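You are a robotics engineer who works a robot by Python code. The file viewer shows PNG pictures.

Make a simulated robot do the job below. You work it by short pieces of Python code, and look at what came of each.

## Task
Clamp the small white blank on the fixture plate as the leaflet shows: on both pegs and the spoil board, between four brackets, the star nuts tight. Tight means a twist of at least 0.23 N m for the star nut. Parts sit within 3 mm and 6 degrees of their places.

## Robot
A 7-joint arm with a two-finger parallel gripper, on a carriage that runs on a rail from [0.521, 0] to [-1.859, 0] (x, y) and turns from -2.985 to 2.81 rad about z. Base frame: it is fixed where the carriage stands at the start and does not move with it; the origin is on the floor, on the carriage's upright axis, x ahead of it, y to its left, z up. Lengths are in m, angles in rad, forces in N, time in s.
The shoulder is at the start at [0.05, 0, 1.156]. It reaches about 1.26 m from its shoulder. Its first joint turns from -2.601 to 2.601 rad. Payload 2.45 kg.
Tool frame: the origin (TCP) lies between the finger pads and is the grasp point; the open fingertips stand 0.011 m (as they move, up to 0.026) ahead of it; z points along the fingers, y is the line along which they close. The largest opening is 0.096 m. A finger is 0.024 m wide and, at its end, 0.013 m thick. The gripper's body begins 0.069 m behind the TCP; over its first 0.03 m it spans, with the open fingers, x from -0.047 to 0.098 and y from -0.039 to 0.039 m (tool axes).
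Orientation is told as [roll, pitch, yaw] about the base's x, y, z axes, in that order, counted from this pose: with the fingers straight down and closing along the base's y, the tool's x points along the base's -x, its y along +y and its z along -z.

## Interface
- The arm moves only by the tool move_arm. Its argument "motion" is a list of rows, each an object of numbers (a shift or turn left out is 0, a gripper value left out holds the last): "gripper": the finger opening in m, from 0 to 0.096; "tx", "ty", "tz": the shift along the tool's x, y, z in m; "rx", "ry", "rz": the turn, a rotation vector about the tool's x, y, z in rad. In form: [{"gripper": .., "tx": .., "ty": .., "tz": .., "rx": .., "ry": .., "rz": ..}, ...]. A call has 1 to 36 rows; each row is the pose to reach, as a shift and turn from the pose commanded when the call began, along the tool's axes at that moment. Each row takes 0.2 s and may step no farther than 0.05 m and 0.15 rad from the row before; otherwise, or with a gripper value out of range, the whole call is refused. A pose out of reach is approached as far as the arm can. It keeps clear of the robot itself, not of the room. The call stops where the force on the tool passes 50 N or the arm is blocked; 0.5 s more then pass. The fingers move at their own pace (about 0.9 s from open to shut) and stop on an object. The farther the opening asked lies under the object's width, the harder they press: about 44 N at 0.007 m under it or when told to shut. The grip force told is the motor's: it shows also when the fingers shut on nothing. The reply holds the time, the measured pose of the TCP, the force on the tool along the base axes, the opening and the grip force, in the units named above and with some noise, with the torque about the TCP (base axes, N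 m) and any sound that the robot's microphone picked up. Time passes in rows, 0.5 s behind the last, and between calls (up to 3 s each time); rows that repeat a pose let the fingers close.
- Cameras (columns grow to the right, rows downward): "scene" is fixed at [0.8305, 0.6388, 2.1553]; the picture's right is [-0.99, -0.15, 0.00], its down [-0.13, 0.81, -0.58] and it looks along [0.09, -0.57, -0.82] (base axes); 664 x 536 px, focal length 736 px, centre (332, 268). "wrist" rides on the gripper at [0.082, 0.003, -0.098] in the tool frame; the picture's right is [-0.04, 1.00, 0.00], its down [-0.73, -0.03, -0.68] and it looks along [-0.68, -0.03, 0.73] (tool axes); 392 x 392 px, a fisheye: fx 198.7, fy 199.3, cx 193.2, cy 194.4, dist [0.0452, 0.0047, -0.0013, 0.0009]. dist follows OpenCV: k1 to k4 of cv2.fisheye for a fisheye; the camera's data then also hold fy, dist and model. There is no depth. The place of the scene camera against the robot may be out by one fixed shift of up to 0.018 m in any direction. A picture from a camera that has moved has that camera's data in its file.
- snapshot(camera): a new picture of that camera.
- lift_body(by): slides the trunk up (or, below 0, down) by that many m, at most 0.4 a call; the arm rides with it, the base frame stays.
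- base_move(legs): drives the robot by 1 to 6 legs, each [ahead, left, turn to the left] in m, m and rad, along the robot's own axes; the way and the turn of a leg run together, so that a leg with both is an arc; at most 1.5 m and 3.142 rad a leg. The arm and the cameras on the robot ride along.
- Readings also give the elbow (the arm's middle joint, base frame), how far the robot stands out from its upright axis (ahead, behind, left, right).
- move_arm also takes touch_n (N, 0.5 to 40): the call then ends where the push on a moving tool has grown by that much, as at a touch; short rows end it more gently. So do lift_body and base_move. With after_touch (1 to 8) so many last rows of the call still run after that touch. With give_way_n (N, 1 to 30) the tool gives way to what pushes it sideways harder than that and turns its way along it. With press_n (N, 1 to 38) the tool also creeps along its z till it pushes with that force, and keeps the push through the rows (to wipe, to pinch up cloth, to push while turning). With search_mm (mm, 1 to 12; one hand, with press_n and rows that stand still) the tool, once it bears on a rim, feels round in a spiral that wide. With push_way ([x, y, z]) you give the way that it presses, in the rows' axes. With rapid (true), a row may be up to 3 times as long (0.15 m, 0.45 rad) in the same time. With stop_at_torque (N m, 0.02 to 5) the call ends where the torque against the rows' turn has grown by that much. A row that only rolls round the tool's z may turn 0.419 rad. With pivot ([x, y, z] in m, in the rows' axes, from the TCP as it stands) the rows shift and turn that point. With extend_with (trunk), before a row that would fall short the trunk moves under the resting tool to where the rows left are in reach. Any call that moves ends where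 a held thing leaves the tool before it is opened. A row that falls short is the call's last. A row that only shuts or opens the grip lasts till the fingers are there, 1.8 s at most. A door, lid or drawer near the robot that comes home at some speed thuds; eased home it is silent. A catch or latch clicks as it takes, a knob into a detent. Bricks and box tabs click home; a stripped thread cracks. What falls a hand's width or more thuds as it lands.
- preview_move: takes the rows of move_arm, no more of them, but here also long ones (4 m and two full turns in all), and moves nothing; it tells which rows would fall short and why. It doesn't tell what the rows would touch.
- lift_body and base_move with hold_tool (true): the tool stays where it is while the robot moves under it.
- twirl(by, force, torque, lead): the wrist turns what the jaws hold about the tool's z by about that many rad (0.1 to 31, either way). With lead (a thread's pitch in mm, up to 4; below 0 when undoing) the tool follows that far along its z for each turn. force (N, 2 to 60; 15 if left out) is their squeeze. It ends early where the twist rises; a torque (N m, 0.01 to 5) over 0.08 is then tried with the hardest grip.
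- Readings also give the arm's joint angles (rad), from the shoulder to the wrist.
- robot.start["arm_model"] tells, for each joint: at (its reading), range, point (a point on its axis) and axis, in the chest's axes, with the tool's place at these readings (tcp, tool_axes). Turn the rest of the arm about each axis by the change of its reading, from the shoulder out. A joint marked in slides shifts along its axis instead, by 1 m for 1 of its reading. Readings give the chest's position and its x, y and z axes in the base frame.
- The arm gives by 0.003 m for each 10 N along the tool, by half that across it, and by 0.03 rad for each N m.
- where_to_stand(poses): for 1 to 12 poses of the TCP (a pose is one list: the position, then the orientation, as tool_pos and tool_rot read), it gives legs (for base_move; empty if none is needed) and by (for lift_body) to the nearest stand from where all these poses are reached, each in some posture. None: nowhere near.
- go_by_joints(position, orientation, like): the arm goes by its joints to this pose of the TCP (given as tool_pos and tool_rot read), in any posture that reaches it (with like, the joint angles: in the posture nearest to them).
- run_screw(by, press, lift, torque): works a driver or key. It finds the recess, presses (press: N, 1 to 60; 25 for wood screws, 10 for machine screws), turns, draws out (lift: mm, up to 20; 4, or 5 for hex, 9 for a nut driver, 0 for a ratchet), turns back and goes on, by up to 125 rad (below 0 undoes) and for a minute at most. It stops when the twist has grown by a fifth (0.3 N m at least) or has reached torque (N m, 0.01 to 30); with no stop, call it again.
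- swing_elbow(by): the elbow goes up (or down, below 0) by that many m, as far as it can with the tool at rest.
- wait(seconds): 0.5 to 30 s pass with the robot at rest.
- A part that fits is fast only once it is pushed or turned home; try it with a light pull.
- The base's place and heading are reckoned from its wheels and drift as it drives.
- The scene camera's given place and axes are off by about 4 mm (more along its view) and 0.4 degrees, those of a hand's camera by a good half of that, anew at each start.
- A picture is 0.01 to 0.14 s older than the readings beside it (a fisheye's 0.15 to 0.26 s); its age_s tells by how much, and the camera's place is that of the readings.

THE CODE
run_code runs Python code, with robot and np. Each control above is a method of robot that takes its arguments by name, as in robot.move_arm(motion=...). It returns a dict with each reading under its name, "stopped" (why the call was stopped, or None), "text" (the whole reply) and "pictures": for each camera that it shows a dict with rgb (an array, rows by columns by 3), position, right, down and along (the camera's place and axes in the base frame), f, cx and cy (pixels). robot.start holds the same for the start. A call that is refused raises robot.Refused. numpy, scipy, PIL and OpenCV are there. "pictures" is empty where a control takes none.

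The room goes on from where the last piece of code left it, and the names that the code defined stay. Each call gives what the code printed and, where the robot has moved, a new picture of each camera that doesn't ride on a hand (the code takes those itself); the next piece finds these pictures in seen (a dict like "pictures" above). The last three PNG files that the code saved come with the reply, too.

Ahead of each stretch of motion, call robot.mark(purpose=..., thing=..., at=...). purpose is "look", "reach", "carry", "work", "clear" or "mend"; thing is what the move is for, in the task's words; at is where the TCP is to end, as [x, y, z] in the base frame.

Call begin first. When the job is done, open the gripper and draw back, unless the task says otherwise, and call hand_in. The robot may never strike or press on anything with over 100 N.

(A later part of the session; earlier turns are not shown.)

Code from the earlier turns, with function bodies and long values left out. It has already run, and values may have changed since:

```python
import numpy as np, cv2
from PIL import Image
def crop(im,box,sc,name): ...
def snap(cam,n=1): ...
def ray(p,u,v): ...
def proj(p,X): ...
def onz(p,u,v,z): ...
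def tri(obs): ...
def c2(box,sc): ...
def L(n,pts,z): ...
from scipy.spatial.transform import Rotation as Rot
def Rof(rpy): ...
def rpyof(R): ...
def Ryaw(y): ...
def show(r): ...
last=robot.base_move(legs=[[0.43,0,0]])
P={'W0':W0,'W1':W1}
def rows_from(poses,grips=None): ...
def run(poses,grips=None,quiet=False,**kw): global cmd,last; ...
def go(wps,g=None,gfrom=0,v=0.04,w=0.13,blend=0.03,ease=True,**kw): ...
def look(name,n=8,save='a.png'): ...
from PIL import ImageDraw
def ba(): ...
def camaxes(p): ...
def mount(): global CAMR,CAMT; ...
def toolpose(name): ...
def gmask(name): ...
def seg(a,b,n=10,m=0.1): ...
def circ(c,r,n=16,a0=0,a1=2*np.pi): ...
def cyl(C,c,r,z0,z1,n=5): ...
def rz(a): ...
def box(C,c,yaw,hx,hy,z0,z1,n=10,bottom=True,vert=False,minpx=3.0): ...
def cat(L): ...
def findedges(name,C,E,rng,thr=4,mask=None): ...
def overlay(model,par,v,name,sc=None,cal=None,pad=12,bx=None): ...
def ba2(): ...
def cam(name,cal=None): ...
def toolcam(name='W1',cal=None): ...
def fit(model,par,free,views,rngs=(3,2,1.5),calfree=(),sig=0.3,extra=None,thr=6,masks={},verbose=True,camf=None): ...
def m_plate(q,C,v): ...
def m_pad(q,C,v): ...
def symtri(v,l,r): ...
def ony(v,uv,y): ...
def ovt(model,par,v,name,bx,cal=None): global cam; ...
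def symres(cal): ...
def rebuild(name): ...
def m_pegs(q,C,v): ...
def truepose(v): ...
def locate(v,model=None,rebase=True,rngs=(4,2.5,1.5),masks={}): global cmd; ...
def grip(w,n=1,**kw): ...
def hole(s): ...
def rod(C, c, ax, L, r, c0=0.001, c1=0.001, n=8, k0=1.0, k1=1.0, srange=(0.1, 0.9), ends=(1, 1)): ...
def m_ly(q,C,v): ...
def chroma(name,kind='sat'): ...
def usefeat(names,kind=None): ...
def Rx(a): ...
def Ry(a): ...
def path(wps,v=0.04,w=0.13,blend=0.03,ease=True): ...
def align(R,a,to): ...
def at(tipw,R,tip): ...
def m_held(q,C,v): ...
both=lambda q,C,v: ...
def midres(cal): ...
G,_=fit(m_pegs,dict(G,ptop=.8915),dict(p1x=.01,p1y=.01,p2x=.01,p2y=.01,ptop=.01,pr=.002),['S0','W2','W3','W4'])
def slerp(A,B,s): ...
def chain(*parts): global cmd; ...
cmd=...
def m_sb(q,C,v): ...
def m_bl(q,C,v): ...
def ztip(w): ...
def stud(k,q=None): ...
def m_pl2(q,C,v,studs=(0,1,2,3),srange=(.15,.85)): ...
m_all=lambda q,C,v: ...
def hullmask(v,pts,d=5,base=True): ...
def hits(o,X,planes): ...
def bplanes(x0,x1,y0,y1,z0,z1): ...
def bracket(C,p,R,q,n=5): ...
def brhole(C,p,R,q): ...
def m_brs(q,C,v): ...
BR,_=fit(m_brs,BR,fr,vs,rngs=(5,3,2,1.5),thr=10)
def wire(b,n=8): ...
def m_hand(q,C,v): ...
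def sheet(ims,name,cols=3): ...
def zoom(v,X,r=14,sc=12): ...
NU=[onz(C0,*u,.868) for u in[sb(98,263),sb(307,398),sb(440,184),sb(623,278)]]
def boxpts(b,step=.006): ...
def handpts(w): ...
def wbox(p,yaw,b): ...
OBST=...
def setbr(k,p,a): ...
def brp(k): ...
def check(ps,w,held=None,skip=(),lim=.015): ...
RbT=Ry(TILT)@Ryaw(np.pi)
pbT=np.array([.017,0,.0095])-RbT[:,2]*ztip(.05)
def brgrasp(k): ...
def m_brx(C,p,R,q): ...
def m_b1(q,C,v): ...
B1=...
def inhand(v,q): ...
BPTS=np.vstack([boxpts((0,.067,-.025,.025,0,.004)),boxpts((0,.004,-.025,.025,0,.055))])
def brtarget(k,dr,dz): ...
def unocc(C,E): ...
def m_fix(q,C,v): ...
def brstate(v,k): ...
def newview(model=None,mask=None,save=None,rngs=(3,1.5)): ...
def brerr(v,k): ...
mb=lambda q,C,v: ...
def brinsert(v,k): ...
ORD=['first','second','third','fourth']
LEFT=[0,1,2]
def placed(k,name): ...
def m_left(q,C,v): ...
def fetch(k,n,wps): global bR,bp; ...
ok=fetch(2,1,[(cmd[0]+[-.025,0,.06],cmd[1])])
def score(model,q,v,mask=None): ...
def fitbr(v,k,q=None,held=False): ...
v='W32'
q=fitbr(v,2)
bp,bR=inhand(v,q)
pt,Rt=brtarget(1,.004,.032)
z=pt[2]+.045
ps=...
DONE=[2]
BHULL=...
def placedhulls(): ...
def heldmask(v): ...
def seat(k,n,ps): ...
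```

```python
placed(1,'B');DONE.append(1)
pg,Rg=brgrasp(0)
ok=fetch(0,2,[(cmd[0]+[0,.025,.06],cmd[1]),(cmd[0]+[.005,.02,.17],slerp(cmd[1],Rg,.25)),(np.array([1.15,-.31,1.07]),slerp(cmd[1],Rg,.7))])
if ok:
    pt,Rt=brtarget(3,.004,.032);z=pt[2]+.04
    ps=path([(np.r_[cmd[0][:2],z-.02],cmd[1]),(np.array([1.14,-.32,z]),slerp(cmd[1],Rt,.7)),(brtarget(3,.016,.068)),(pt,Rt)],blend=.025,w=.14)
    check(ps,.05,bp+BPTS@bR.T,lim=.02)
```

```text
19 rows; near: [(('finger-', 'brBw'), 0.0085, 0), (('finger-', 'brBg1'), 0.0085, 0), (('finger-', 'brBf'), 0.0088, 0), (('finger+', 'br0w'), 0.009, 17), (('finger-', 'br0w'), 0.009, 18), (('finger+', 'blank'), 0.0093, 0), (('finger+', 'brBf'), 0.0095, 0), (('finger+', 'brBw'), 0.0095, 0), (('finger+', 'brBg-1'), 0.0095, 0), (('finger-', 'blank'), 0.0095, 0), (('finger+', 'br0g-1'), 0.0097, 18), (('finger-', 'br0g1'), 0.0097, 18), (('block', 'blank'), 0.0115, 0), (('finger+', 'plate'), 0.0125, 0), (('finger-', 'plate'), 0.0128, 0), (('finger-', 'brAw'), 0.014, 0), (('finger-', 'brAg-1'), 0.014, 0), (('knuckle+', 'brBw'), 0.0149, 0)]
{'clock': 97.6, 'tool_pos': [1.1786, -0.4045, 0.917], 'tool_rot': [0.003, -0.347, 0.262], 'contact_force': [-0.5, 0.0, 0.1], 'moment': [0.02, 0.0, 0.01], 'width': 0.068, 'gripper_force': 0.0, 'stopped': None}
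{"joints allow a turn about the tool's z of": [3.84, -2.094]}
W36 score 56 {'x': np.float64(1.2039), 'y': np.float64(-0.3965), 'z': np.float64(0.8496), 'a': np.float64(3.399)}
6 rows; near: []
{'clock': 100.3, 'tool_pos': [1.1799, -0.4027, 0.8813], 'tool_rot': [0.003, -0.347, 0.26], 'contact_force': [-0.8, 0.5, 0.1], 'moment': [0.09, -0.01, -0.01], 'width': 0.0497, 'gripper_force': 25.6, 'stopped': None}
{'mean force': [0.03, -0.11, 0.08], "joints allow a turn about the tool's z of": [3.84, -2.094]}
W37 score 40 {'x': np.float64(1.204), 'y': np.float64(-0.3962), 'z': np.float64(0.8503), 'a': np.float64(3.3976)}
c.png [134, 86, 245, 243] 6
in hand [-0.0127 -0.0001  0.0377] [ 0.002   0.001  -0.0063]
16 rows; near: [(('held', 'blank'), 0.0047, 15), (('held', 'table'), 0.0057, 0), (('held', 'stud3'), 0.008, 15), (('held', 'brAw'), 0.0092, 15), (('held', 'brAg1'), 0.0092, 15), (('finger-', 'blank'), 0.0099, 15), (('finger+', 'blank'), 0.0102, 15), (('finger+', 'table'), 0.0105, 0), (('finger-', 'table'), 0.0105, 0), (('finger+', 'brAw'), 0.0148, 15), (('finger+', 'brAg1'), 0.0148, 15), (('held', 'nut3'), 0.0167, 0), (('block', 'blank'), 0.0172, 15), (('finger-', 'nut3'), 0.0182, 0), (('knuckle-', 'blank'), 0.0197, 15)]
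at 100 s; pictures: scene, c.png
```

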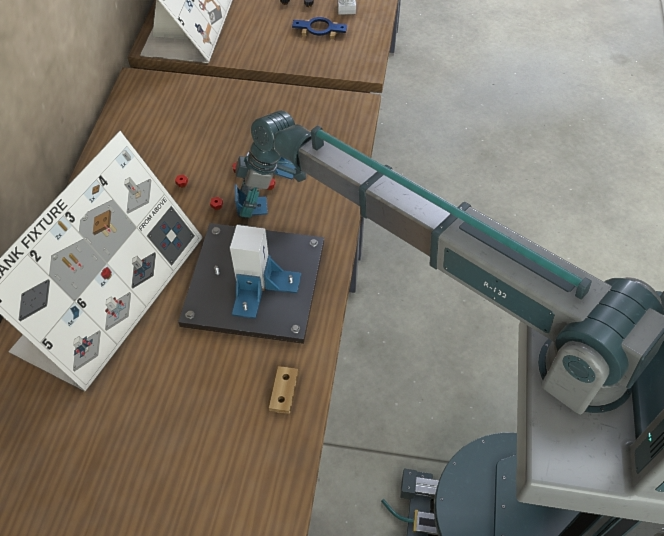

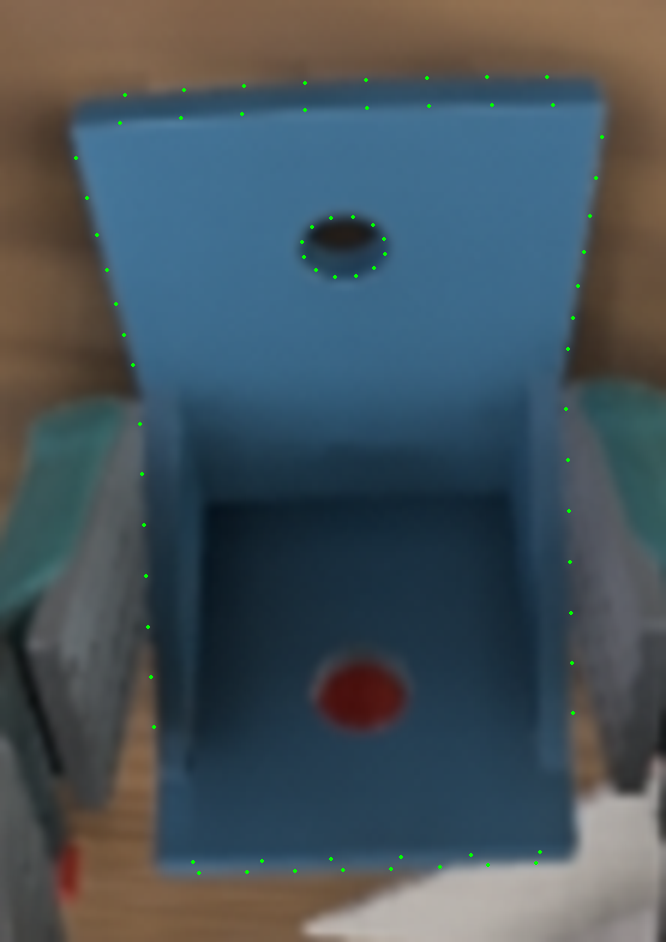

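```python
print(robot.preview_move(motion=rows_from(ps))['text'])
print(seat(3,2,ps))
```

```text
every row is in reach
{'clock': 103.8, 'tool_pos': [1.1214, -0.2608, 0.9334], 'tool_rot': [0.003, -0.352, 1.572], 'contact_force': [-0.4, -0.3, -2.3], 'moment': [-0.04, 0.02, 0.03], 'width': 0.0497, 'gripper_force': 26.0, 'stopped': None}
{"joints allow a turn about the tool's z of": [5.061, -0.873]}
W38 corr [-0.0004  0.0001 -0.0001 -0.0011  0.0009 -0.0015] hand [ 1.1204 -0.2602  0.9333] minus cmd [-0.0004 -0.0013  0.0007]
hole-stud [-0.0006 -0.0052  0.0326] tilt [-0.0018  0.0032] yaw -0.003265662302148975
a.png [20, 13, 362, 315] 3
slip [0.0001 0.0006 0.0005 0.0004 0.0229] 36.463117014024604
False
at 104 s; pictures: scene, a.png
```

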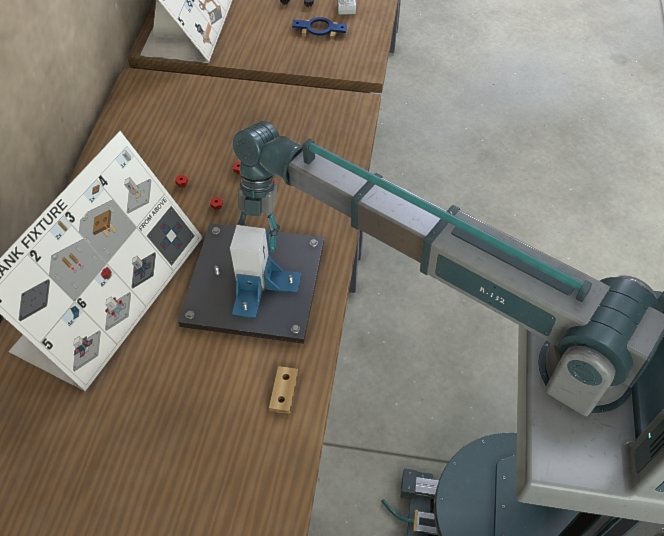

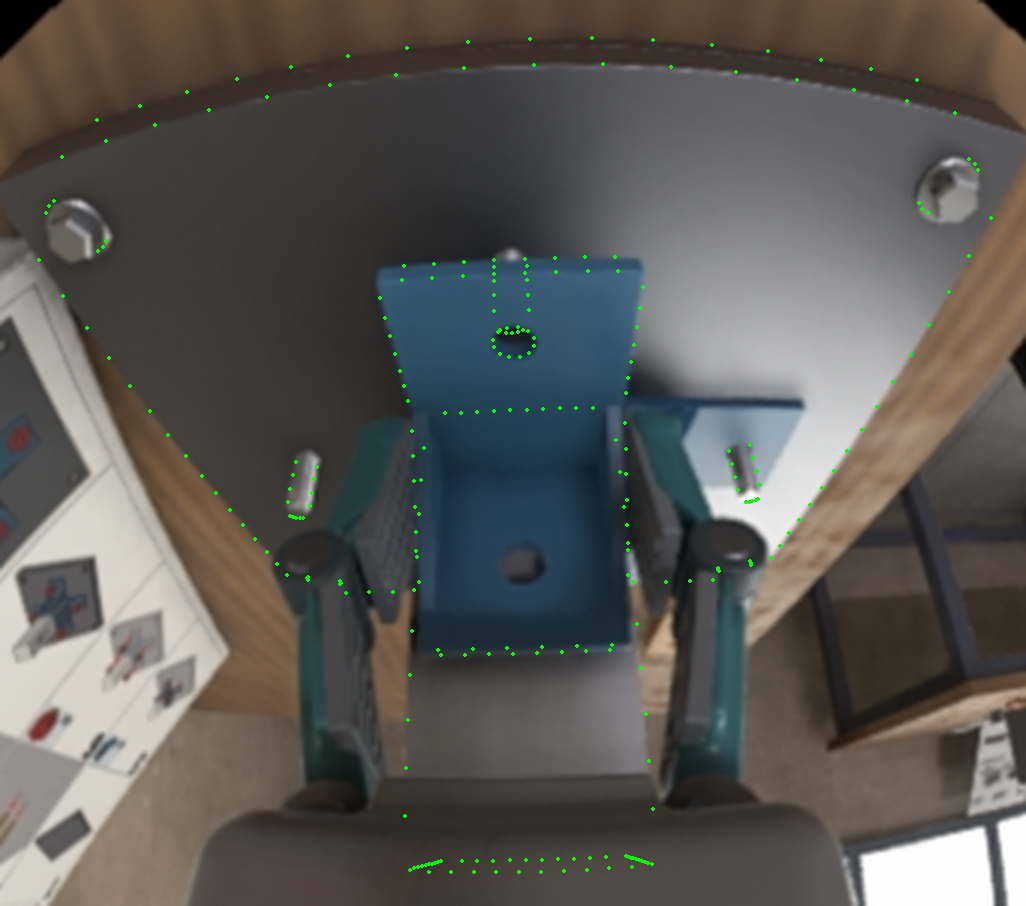

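```python
q37=brstate('W37',3);q38=brstate('W38',3)
sheet([overlay(m_b1,q37,'W37',None,sc=6,bx=[135,85,245,245]),overlay(m_b1,q38,'W38',None,sc=6,bx=[135,85,245,245])],'a.png')
q1,_=fit(m_b1,q38,dict(x=.002,y=.002,z=.002,a=.02,b=.02),['W38'],rngs=(2,1.5))
print(np.array([q1[c] for c in'xyz'])+rz(q1['a'])@Ry(q1['b'])@[B1['hx'],0,0]-stud(3))
```

```text
hole-stud [ 0.0351 -0.1288 -0.0192] tilt [0. 0.] yaw -1.3135350143776492
hole-stud [-0.0006 -0.0052  0.0326] tilt [-0.0018  0.0032] yaw -0.003265662302148975
{'W38': (48, 0.17, 2)}
x=1.1204(0.0002)  y=-0.2347(0.0002)  z=0.9027(0.0001)  a=-1.5749(0.0036)  b=0.0261(0.0053)
[-0.0004 -0.0046  0.0319]
at 104 s; pictures: a.png
```

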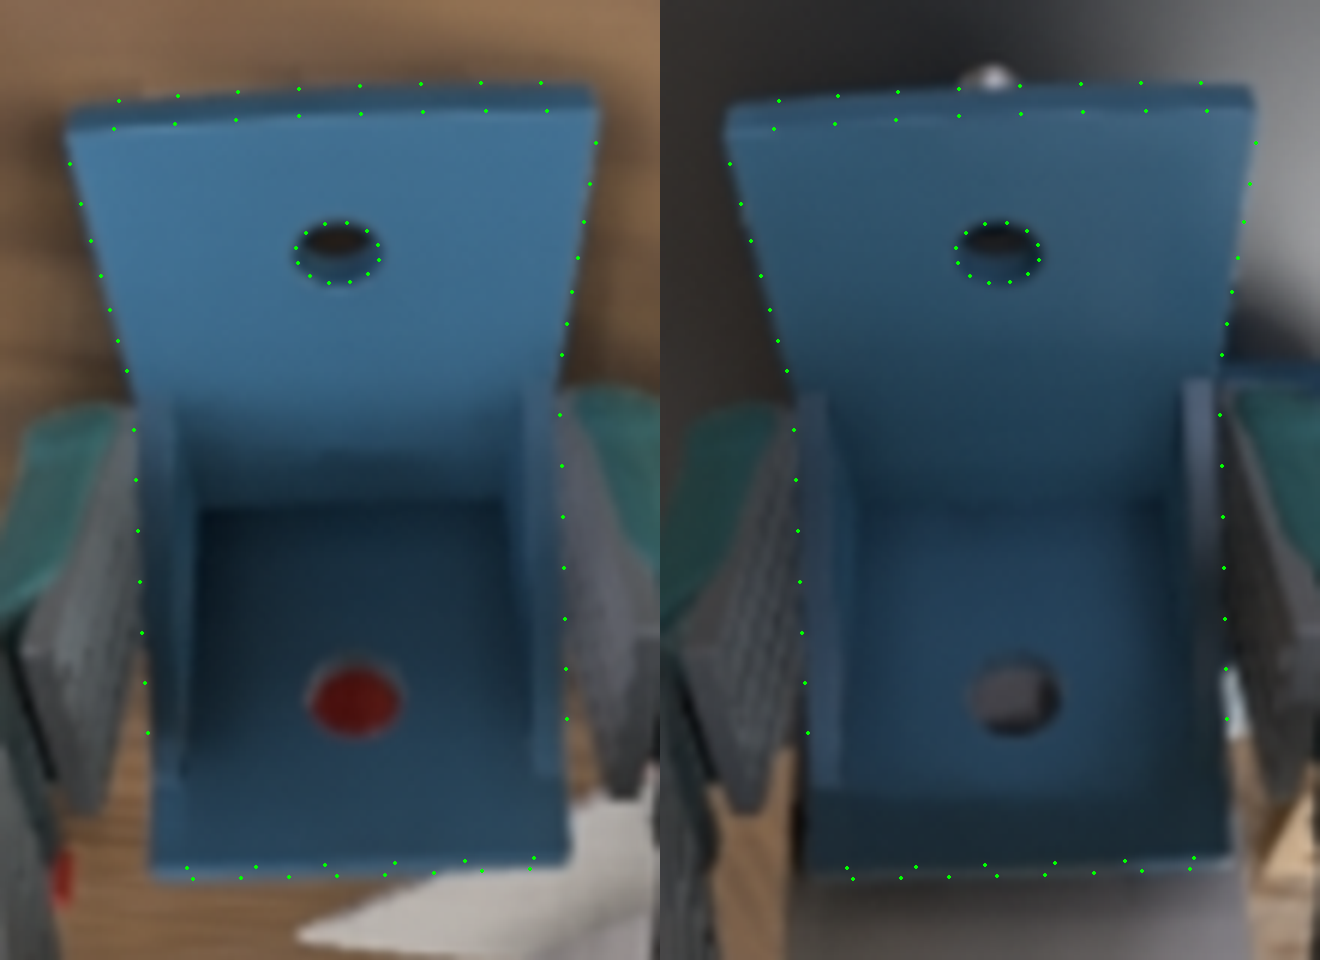

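```python
def seat2(v,k):
    e=brerr(v,k);out=rz(k*np.pi/2)[:,0];lat=rz(k*np.pi/2)[:,1]
    go([(cmd[0]-e+out*.0003+lat*(e@lat)*.25+[0,0,.028],cmd[1])],quiet=True)
    v=newview(m_fix,heldmask);q=brstate(v,k);overlay(mb,q,v,'c.png',bx=[140,60,240,160],sc=7)
    if np.abs(brerr(v,k)[:2]).max()>.0015: return False
    v=brinsert(v,k);return brerr(v,k)[2]<.002
print(seat2('W38',3))
```

```text
W39 corr [ 0.0001 -0.0007  0.0002 -0.0006  0.0007 -0.0016] hand [ 1.1208 -0.2551  0.9278] minus cmd [-0.      0.0003 -0.0009]
hole-stud [-0.0001  0.      0.0271] tilt [-0.0013  0.0047] yaw -0.0036887415433843884
c.png [140, 60, 240, 160] 7
{'clock': 108.1, 'tool_pos': [1.1206, -0.2551, 0.9019], 'tool_rot': [0.005, -0.349, 1.574], 'contact_force': [0.5, 0.1, 0.4], 'moment': [-0.14, 0.02, -0.04], 'width': 0.0497, 'gripper_force': 26.1, 'stopped': "stopped in row 14: the force on the tool changed by as much as was asked; the commanded pose now lies on the row's line, as far along as the tool got"}
{"joints allow a turn about the tool's z of": [5.061, -0.873], 'stopped in row 14': "the force on the tool changed by as much as was asked; the commanded pose now lies on the row's line, as far along as the tool got"}
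W40 corr [ 0.0005  0.0004 -0.001   0.0001  0.0038 -0.0019] hand [ 1.1213 -0.2546  0.901 ] minus cmd [ 0.0007  0.0005 -0.0009]
hole-stud [0.0003 0.0004 0.0004] tilt [-0.0044  0.001 ] yaw -0.0029937387461975717
b.png [110, 60, 270, 250] 6
True
at 108 s; pictures: scene, c.png, b.png
```

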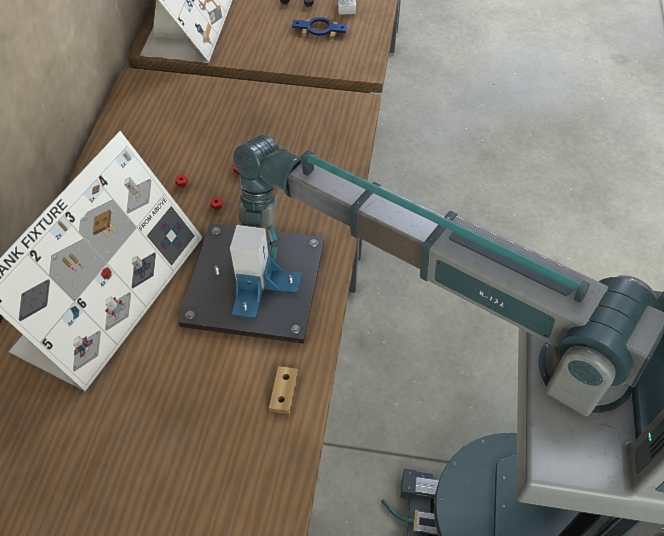

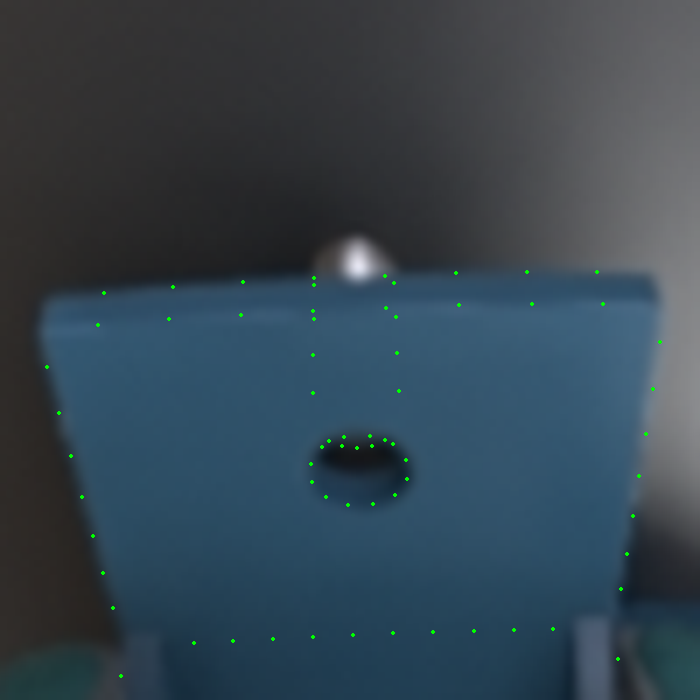

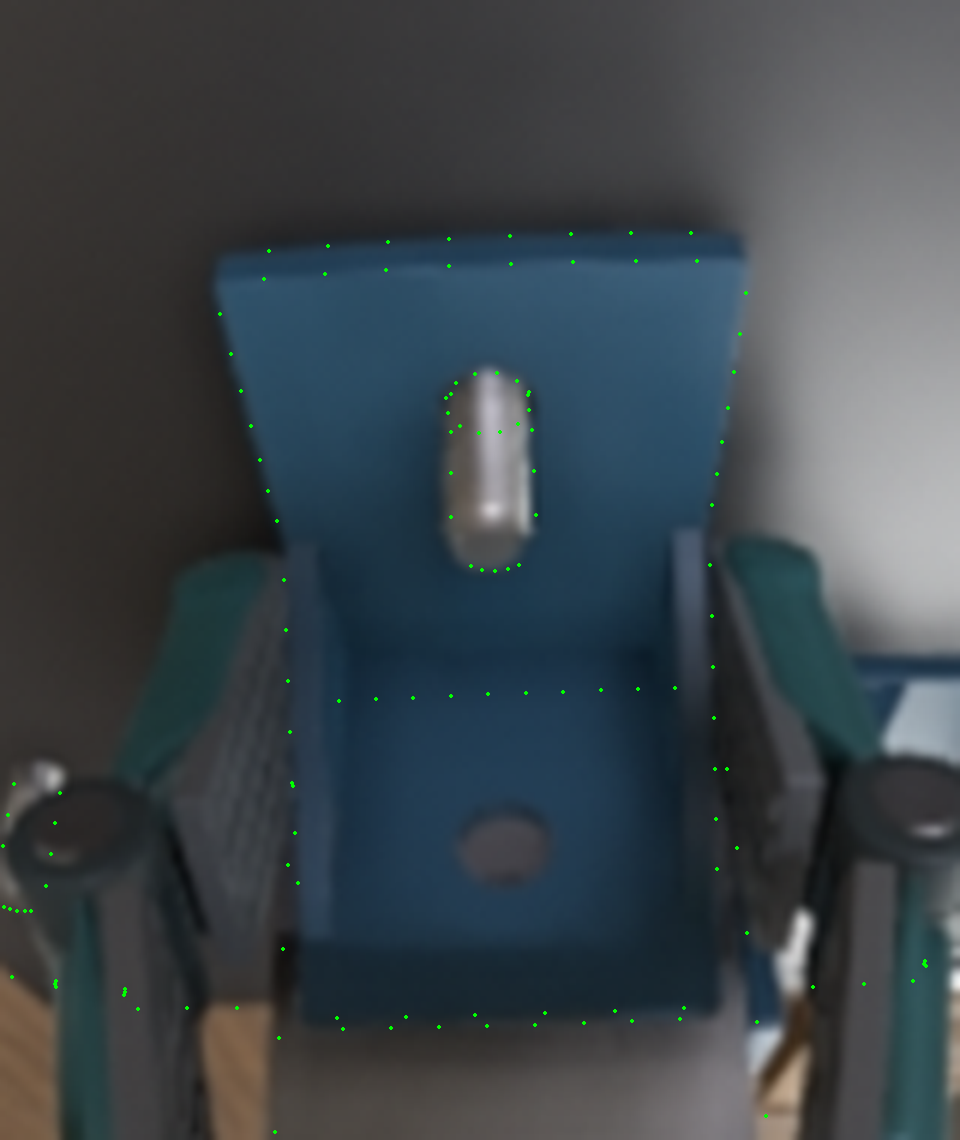

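```python
placed(3,'C');DONE.append(3)
ok=fetch(1,3,[(cmd[0]+[0,-.025,.06],cmd[1])])
if ok:
    pt,Rt=brtarget(0,.004,.032);z=pt[2]+.04
    Ra=lambda deg:rz(np.radians(deg))@Rt
    ps=path([(np.r_[cmd[0][:2],z-.015],cmd[1]),(np.array([1.165,-.43,z]),Ra(85)),(np.array([1.193,-.30,z]),Ra(20)),(brtarget(0,.016,.07)),(pt,Rt)],blend=.025,w=.145)
    check(ps,.05,bp+BPTS@bR.T,lim=.04)
    print(robot.preview_move(motion=rows_from(ps+[brtarget(0,0,0)]))['text'])
```

```text
19 rows; near: [(('finger+', 'brCg-1'), 0.0084, 0), (('finger+', 'brCw'), 0.0085, 0), (('finger-', 'blank'), 0.0088, 0), (('finger+', 'br1w'), 0.009, 18), (('finger-', 'br1w'), 0.009, 18), (('finger+', 'blank'), 0.0091, 0), (('finger+', 'brCf'), 0.0093, 0), (('finger-', 'brCw'), 0.0095, 0), (('finger-', 'brCg1'), 0.0095, 0), (('finger-', 'brCf'), 0.0096, 0), (('finger+', 'br1g-1'), 0.0097, 18), (('finger-', 'br1g1'), 0.0097, 18), (('block', 'blank'), 0.0106, 0), (('finger-', 'plate'), 0.0131, 0), (('finger+', 'plate'), 0.0133, 0), (('finger+', 'brAw'), 0.0137, 0), (('finger+', 'brAg1'), 0.0137, 0), (('knuckle-', 'brCw'), 0.0141, 0), (('knuckle+', 'brCw'), 0.0146, 0)]
{'clock': 113.1, 'tool_pos': [1.1299, -0.5367, 0.9171], 'tool_rot': [0.002, -0.351, -0.219], 'contact_force': [0.1, -0.4, 0.1], 'moment': [0.02, 0.02, -0.05], 'width': 0.0682, 'gripper_force': 0.0, 'stopped': None}
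{"joints allow a turn about the tool's z of": [3.491, -2.443]}
W41 score 57 {'x': np.float64(1.1558), 'y': np.float64(-0.5418), 'z': np.float64(0.8489), 'a': np.float64(2.9013)}
6 rows; near: [(('finger+', 'nut3'), 0.003, 5)]
{'clock': 115.8, 'tool_pos': [1.1312, -0.5365, 0.8819], 'tool_rot': [-0.001, -0.353, -0.232], 'contact_force': [-0.7, -0.3, 0.0], 'moment': [0.01, 0.04, -0.02], 'width': 0.0494, 'gripper_force': 26.1, 'stopped': None}
{'mean force': [0.19, -0.14, 0.13], "joints allow a turn about the tool's z of": [3.491, -2.443]}
W42 score 41 {'x': np.float64(1.1556), 'y': np.float64(-0.5421), 'z': np.float64(0.851), 'a': np.float64(2.9073)}
c.png [133, 86, 245, 243] 6
in hand [-0.0123  0.      0.0374] [-0.001  -0.0035 -0.001 ]
26 rows; near: [(('held', 'blank'), 0.0047, 25), (('held', 'table'), 0.0067, 0), (('held', 'stud0'), 0.008, 25), (('held', 'brCw'), 0.0092, 25), (('held', 'brCg1'), 0.0092, 25), (('held', 'brBw'), 0.0092, 25), (('held', 'brBg-1'), 0.0092, 25), (('finger-', 'blank'), 0.0097, 25), (('finger+', 'blank'), 0.0097, 25), (('finger+', 'table'), 0.0114, 0), (('finger-', 'table'), 0.0114, 0), (('finger+', 'nut3'), 0.012, 0), (('finger-', 'brBw'), 0.0142, 25), (('finger-', 'brBg-1'), 0.0142, 25), (('finger+', 'brCw'), 0.0143, 25), (('finger+', 'brCg1'), 0.0143, 25), (('block', 'blank'), 0.0171, 25), (('knuckle-', 'blank'), 0.0195, 20), (('knuckle+', 'blank'), 0.0198, 25), (('held', 'nut3'), 0.0208, 0), (('finger+', 'stud0'), 0.0209, 24), (('finger-', 'stud0'), 0.021, 24), (('knuckle+', 'nut3'), 0.0246, 0), (('finger-', 'brCw'), 0.0257, 20), (('held', 'brBf'), 0.028, 25), (('held', 'brCf'), 0.028, 25), (('knuckle+', 'brCw'), 0.0286, 25), (('knuckle-', 'brBw'), 0.0287, 25), (('body', 'blank'), 0.0295, 25), (('held', 'plate'), 0.032, 25), (('finger+', 'brCf'),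 0.0345, 25), (('finger-', 'brBf'), 0.0346, 25), (('cam', 'leaflet'), 0.0349, 19), (('finger-', 'brCg1'), 0.0349, 22), (('finger+', 'plate'), 0.0364, 25), (('finger-', 'plate'), 0.0365, 25), (('finger+', 'stud3'), 0.0369, 24), (('finger-', 'stud1'), 0.0371, 25), (('knuckle+', 'brCg1'), 0.038, 25), (('knuckle-', 'brBg-1'), 0.038, 25)]
every row is in reach
at 116 s; pictures: scene, c.png
```

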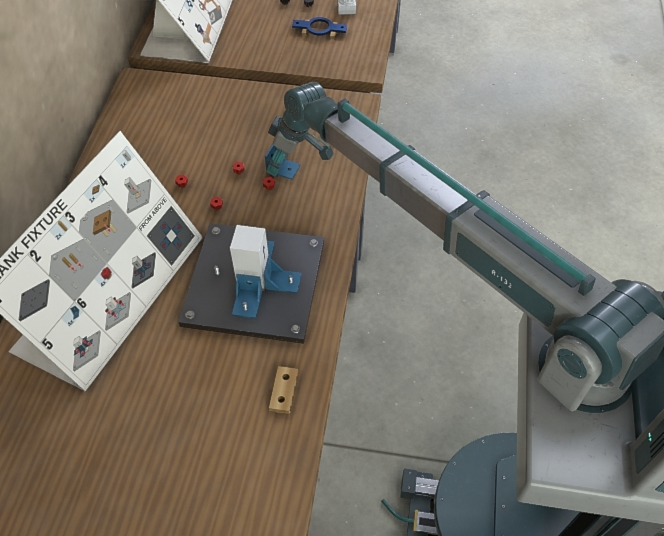

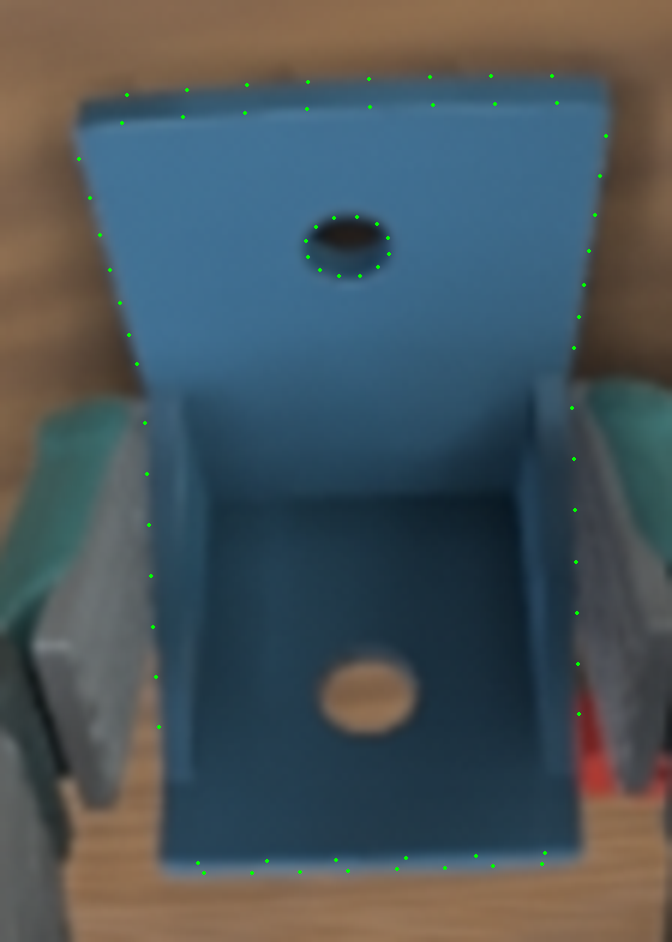

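```python
k=0
robot.mark(purpose='carry',thing='fourth bracket',at=brtarget(k,0,0)[0].tolist())
run(ps)
if not last['stopped']:
    v=newview(m_fix,heldmask,rngs=(4,2.5,1.5));q=brstate(v,k);overlay(mb,q,v,'a.png',3,bx=[0,0,392,392])
    q1,_=fit(m_b1,q,dict(x=.002,y=.002,z=.002,a=.02,b=.02),[v],rngs=(2,1.5),verbose=False);d=np.array([q1[c]-q[c] for c in'xyzab']);print('slip',d,score(m_b1,q1,v))
    if np.abs(d[:3]).max()<.001 and abs(d[4])<.03 and score(m_b1,q1,v)>20: print(seat2(v,k))
```

```text
{'clock': 121.4, 'tool_pos': [1.1793, -0.1991, 0.931], 'tool_rot': [0.0, -0.351, -3.137], 'contact_force': [0.3, 0.9, -2.2], 'moment': [0.0, -0.02, -0.02], 'width': 0.0494, 'gripper_force': 25.7, 'stopped': None}
{"joints allow a turn about the tool's z of": [0.0, -5.76]}
W43 corr [-0.0005  0.0003  0.0003 -0.0012  0.001  -0.002 ] hand [ 1.1789 -0.1989  0.9313] minus cmd [-0.0005  0.0011 -0.0011]
hole-stud [0.0035 0.0011 0.0309] tilt [-0.0012 -0.0003] yaw 0.002182567867180296
a.png [0, 0, 392, 392] 3
slip [-0.0001  0.0003  0.0003 -0.0044  0.0046] 35.67972837643749
W44 corr [ 0.0012  0.0006  0.0001 -0.0008  0.     -0.0011] hand [ 1.1769 -0.1996  0.9293] minus cmd [0.0012 0.0002 0.0009]
hole-stud [0.0015 0.0005 0.0289] tilt [-0.0012 -0.0009] yaw 0.0034107441043427222
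c.png [140, 60, 240, 160] 7
{'clock': 124.3, 'tool_pos': [1.1743, -0.2002, 0.9093], 'tool_rot': [0.0, -0.351, -3.137], 'contact_force': [-0.3, 0.6, -2.4], 'moment': [-0.01, -0.01, 0.03], 'width': 0.0494, 'gripper_force': 26.4, 'stopped': "stopped in row 9: the force on the tool changed by as much as was asked; the commanded pose now lies on the row's line, as far along as the tool got"}
{"joints allow a turn about the tool's z of": [0.0, -5.76], 'stopped in row 9': "the force on the tool changed by as much as was asked; the commanded pose now lies on the row's line, as far along as the tool got"}
W45 corr [ 0.0001  0.0001 -0.0004 -0.0017  0.0025 -0.0012] hand [ 1.1745 -0.2003  0.9092] minus cmd [ 0.0002 -0.0001 -0.0001]
hole-stud [-0.001  -0.0003  0.0088] tilt [-0.0024  0.0016] yaw 0.003070365624332716
b.png [110, 60, 270, 250] 6
False
at 124 s; pictures: scene, a.png, c.png, b.png
```

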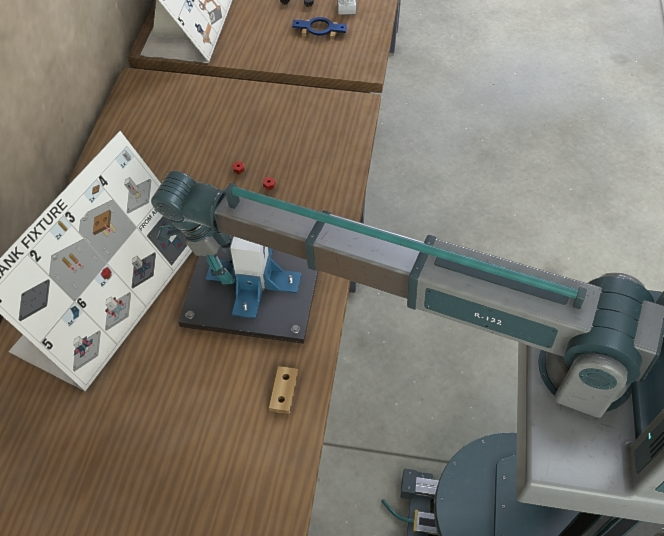

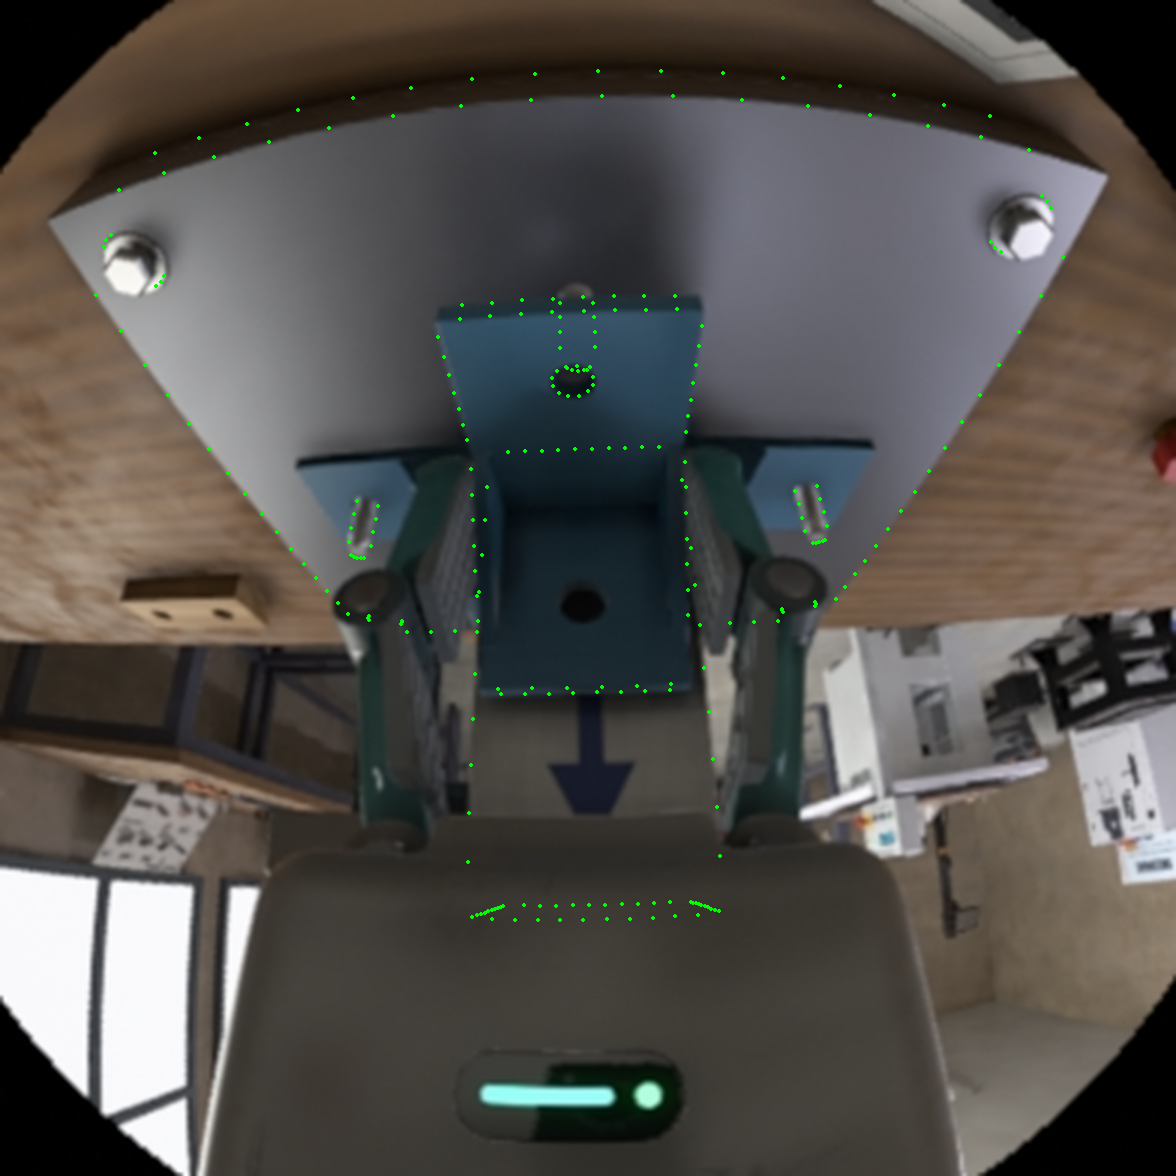

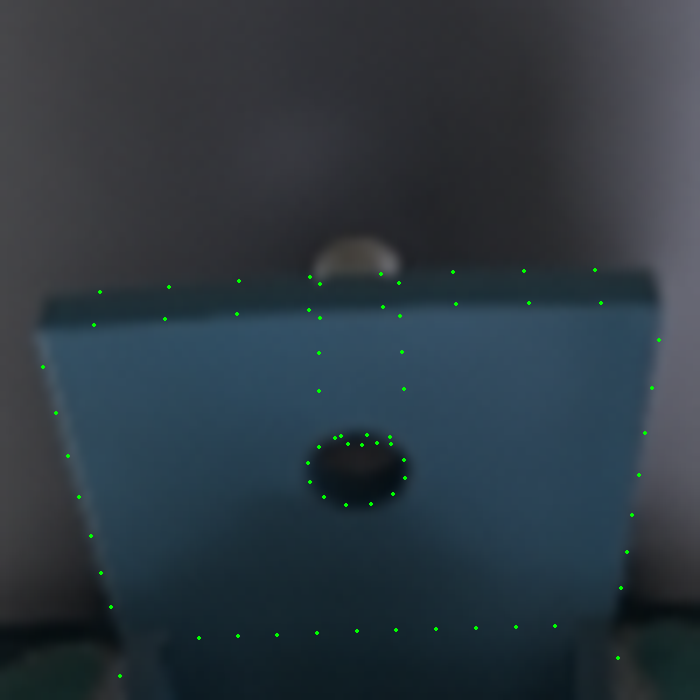

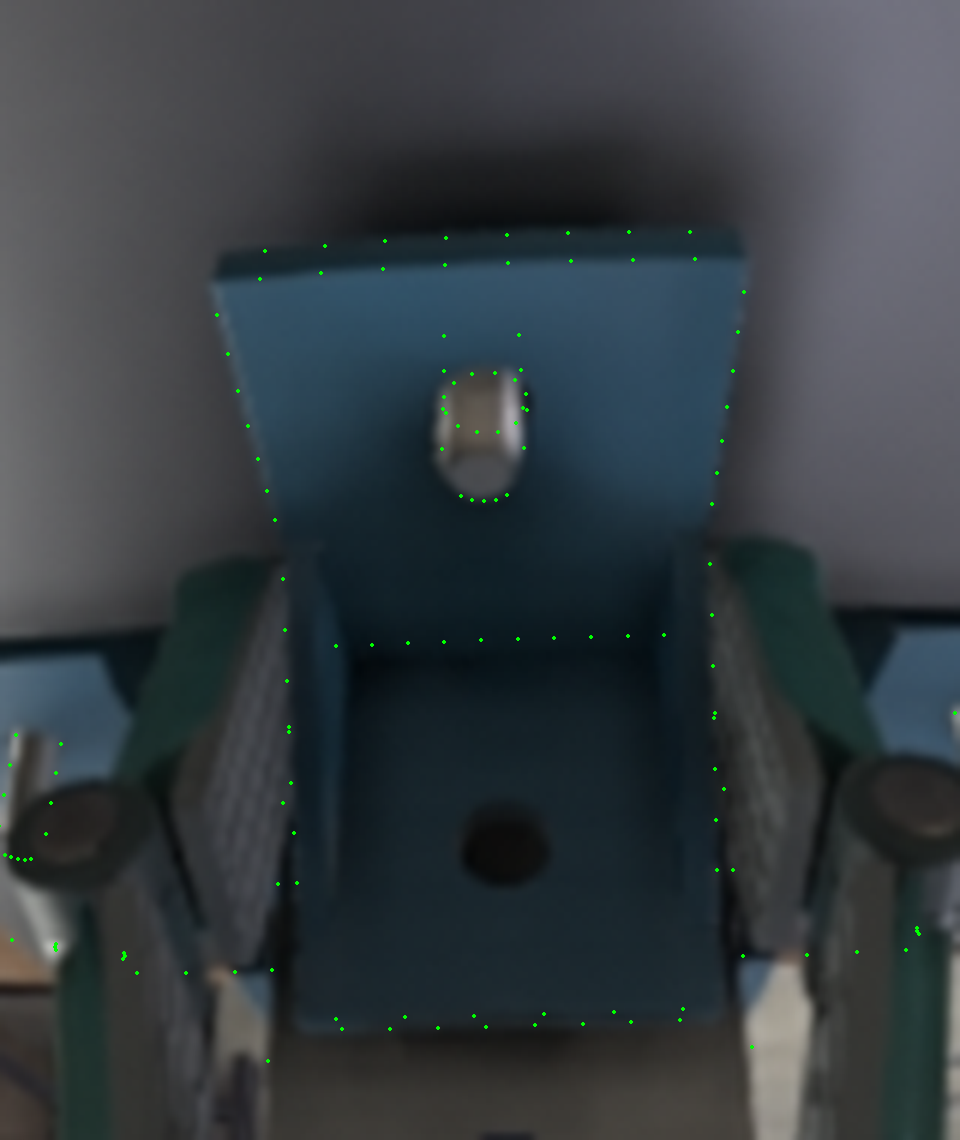

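```python
e=brerr('W45',0);Rc=cmd[1]
ps=[(cmd[0]-e+[.0003,0,z],Rc) for z in [.0092,.0085,.007,.005,.003,.001,0,-.001,-.002,-.003]]
run(ps,touch_n=8);cmd[1]=Rc
v=newview(m_fix,heldmask);q=brstate(v,0);overlay(mb,q,v,'b.png',bx=[110,60,270,250],sc=5);
```

```text
{'clock': 126.5, 'tool_pos': [1.1758, -0.1994, 0.9014], 'tool_rot': [0.002, -0.347, -3.139], 'contact_force': [0.6, 0.2, 4.9], 'moment': [0.04, -0.06, -0.04], 'width': 0.0494, 'gripper_force': 26.3, 'stopped': None}
{"joints allow a turn about the tool's z of": [0.0, -5.76]}
W46 corr [ 0.0002 -0.0006 -0.0008 -0.0012  0.0005  0.0002] hand [ 1.1756 -0.2004  0.9007] minus cmd [-0.0002 -0.0003  0.0032]
hole-stud [ 0.0003 -0.0003  0.0004] tilt [-0.0021 -0.004 ] yaw 0.003937439510282914
b.png [110, 60, 270, 250] 5
at 127 s; pictures: scene, b.png
```

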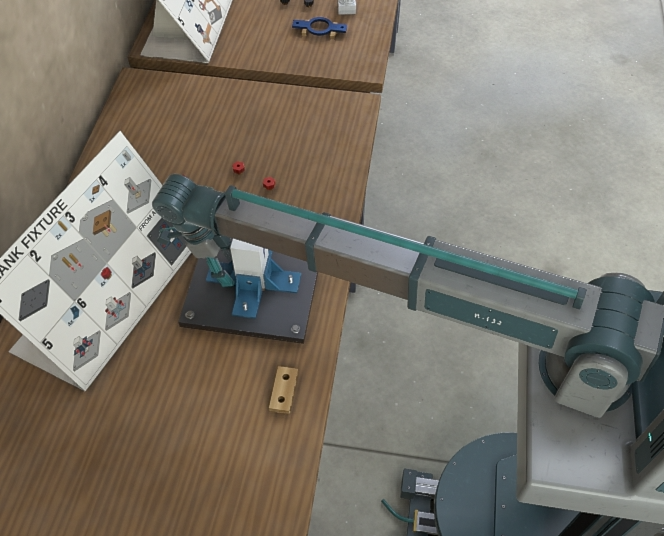

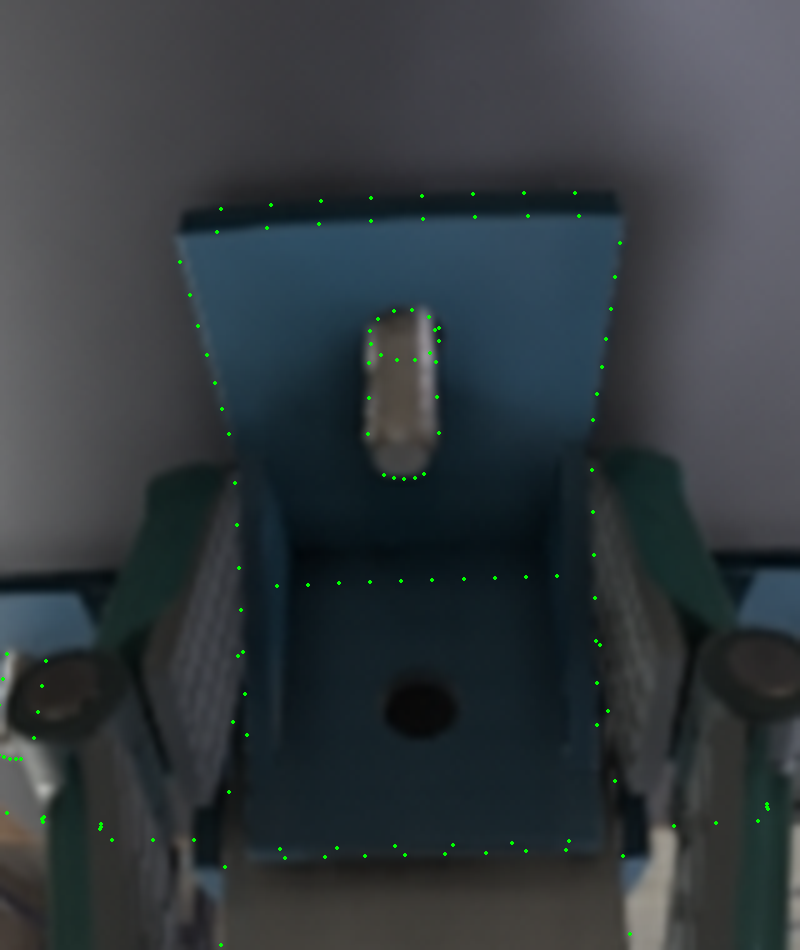

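```python
placed(0,'D');DONE.append(0)
def star(c,a_,r0,r1,n=36,R=np.eye(3)):
    th_=np.arange(n)*2*np.pi/n;r=r0+r1*np.cos(6*th_);dr=-6*r1*np.sin(6*th_);co,si=np.cos(th_+a_),np.sin(th_+a_)
    T_=np.c_[dr*co-r*si,dr*si+r*co,0*r];T_/=np.linalg.norm(T_,axis=1)[:,None]
    return np.c_[np.array(c)+np.c_[r*co,r*si,0*r]@R.T,T_@R.T]
def ortho(v,c,r=.025,n=250):
    g=np.linspace(-r,r,n);X=np.stack([c[0]+g[None,:]+0*g[:,None],c[1]-g[:,None]+0*g[None,:],np.full((n,n),c[2])],-1)
    u=proj(cam(v),X.reshape(-1,3)).reshape(n,n,2).astype(np.float32)
    I=Image.fromarray(cv2.remap(P[v]['rgb'],u[...,0],u[...,1],cv2.INTER_CUBIC));d=ImageDraw.Draw(I);d.line([n/2-5,n/2,n/2+5,n/2],fill='lime');d.line([n/2,n/2-5,n/2,n/2+5],fill='lime');d.text((3,3),v);return I
def seen_in(X,n=5):
    o=[]
    for v in P:
        if v[0]=='W' and v not in('W0','W6','W11b'):
            C=cam(v);u=np.round(proj(C,X)).astype(int);d=C['position']-X
            if 8<u[0]<384 and 8<u[1]<384 and not gmask(v)[u[1],u[0]] and chroma(v,'red')[u[1]-2:u[1]+3,u[0]-2:u[0]+3].mean()>70: o.append((d[2]/np.linalg.norm(d)**2,v))
    return [v for _,v in sorted(o,reverse=True)[:n]]
NVW=[seen_in(X) for X in NU];print(NVW)
sheet([ortho(v,NU[k],n=220) for k in range(4) for v in ['S0']+NVW[k]],'a.png',6)
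```

```text
[['W24', 'W25', 'W2', 'W16', 'W7'], ['W12', 'W24', 'W25', 'W41', 'W7'], ['W36', 'W37', 'W24', 'W25', 'W1'], ['W37', 'W36', 'W41', 'W42', 'W31']]
at 127 s; pictures: a.png
```

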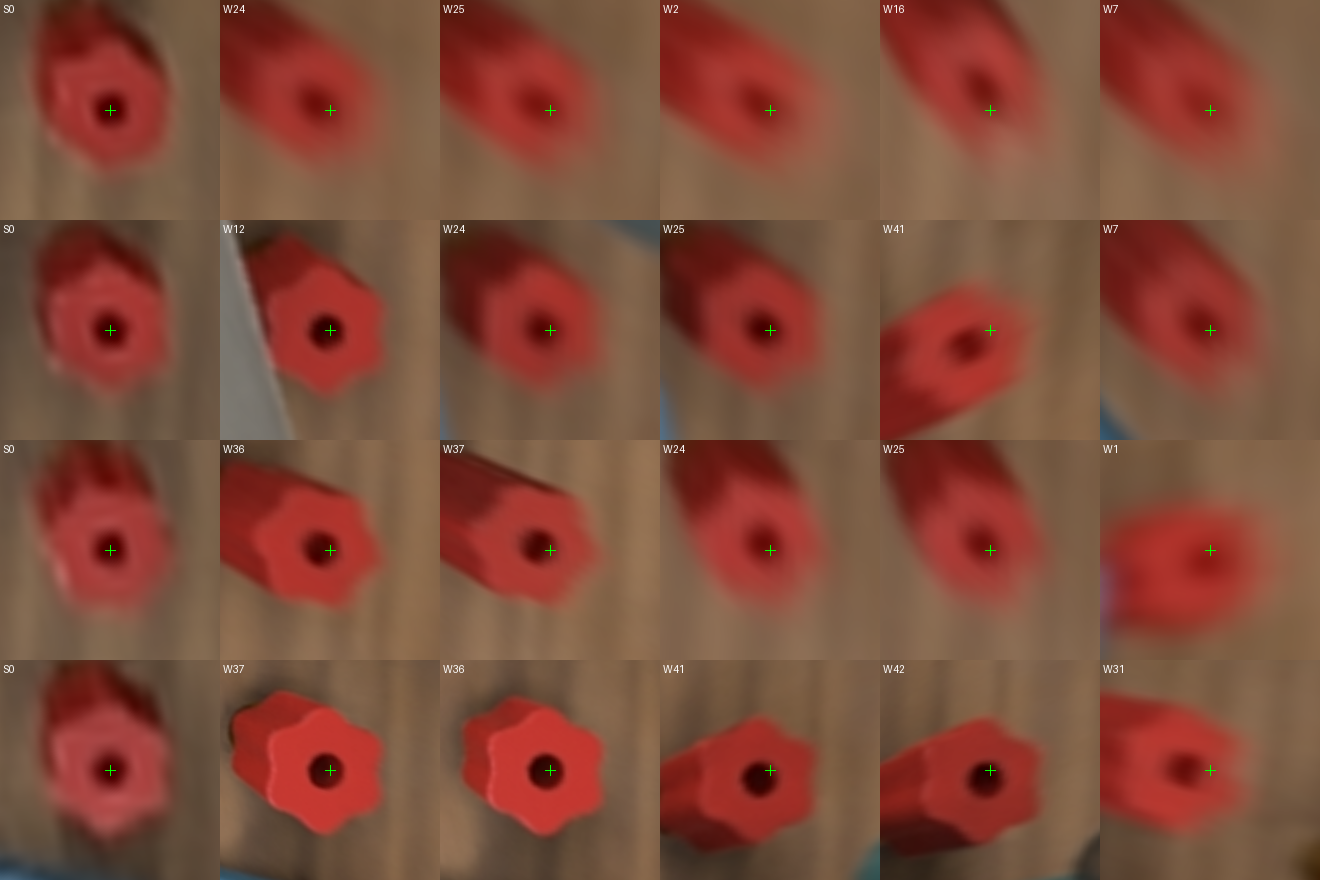

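```python
NT=dict(r0=.0137,r1=.0011,hr=.004,z=.872,kh=.014,cr=.008)
def m_nut(q,C,v):
    c=np.array([q['x'],q['y'],q['z']]);E=star(c-[0,0,q['kh']],q['a'],q['r0'],q['r1']);d=C['position']-c;dh=d[:2]/np.linalg.norm(d[:2])
    ok=((E[:,:2]-c[:2])@dh/q['r0']>.6)&(np.linalg.norm(proj(C,c)-proj(C,c-[0,0,q['kh']]))>3.5)
    return cat([star(c,q['a'],q['r0'],q['r1']),circ(c,q['hr'],12),np.c_[E,ok]])
q,c=fit(m_nut,dict(NT,x=NU[3][0]-.0005,y=NU[3][1]-.0005,a=np.pi/6),dict(x=.005,y=.005,z=.003,a=.2,r0=.001,r1=.001,hr=.001,kh=.003),['W36','W37','W41','W42','S0'],rngs=(3,2,1.5),calfree=['W36','W37','W41','W42'])
sheet([overlay(m_nut,q,v,None,sc=9,cal=c) for v in['W37','W41','W42']],'a.png')
NT.update({k:q[k] for k in['r0','r1','hr','kh','z']});NQ={3:q}
for k,a0,vs in[(0,np.pi/6,['S0','S26']),(1,np.pi/6,['S0','W12','W13']),(2,0,['S0','W36','W37'])]:
    NQ[k],_=fit(m_nut,dict(NT,x=NU[k][0]-.0005,y=NU[k][1]-.0005,a=a0),dict(x=.005,y=.005,a=.2),vs,rngs=(2,1.5,1.2))
sheet([zoom(v,NU[3]-[0,0,.01],18,12) for v in['W26','W31','W32']],'b.png')
```

```text
{'W36': (59, 0.12, 0), 'W37': (59, 0.12, 1), 'W41': (56, 0.18, 5), 'W42': (45, 0.33, 6), 'S0': (48, 0.1, 0)}
x=1.1433(0.0002)  y=-0.4701(0.0004)  z=0.8714(0.0005)  a=0.5015(0.0051)  r0=0.0136(0.0001)  r1=0.0011(0.0000)  hr=0.0040(0.0000)  kh=0.0121(0.0001)
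  W36 [ 0.0004 -0.0004 -0.0002  0.0004 -0.0008  0.0002] [0.0004 0.0004 0.0005 0.0028 0.0028 0.0028]
  W37 [ 0.0001 -0.0003 -0.0001  0.0011 -0.0012 -0.0003] [0.0004 0.0004 0.0005 0.0026 0.0026 0.0028]
  W41 [ 0.0002 -0.      0.001   0.0014  0.0006  0.0004] [0.0006 0.0005 0.0005 0.0028 0.0028 0.0029]
  W42 [-0.      0.0006 -0.0004  0.0017  0.0011  0.0001] [0.0006 0.0005 0.0005 0.0028 0.0028 0.0029]
{'S0': (57, 0.19, 4), 'S26': (58, 0.19, 5)}
x=1.3473(0.0001)  y=-0.4465(0.0001)  a=0.4009(0.0245)
{'S0': (48, 0.2, 2), 'W12': (47, 0.1, 0), 'W13': (20, 0.3, 1)}
x=1.2496(0.0001)  y=-0.3928(0.0001)  a=0.5421(0.0137)
{'S0': (58, 0.3, 7), 'W36': (58, 0.2, 1), 'W37': (59, 0.2, 2)}
x=1.2239(0.0001)  y=-0.5070(0.0001)  a=-0.1742(0.0121)
at 127 s; pictures: b.png
```

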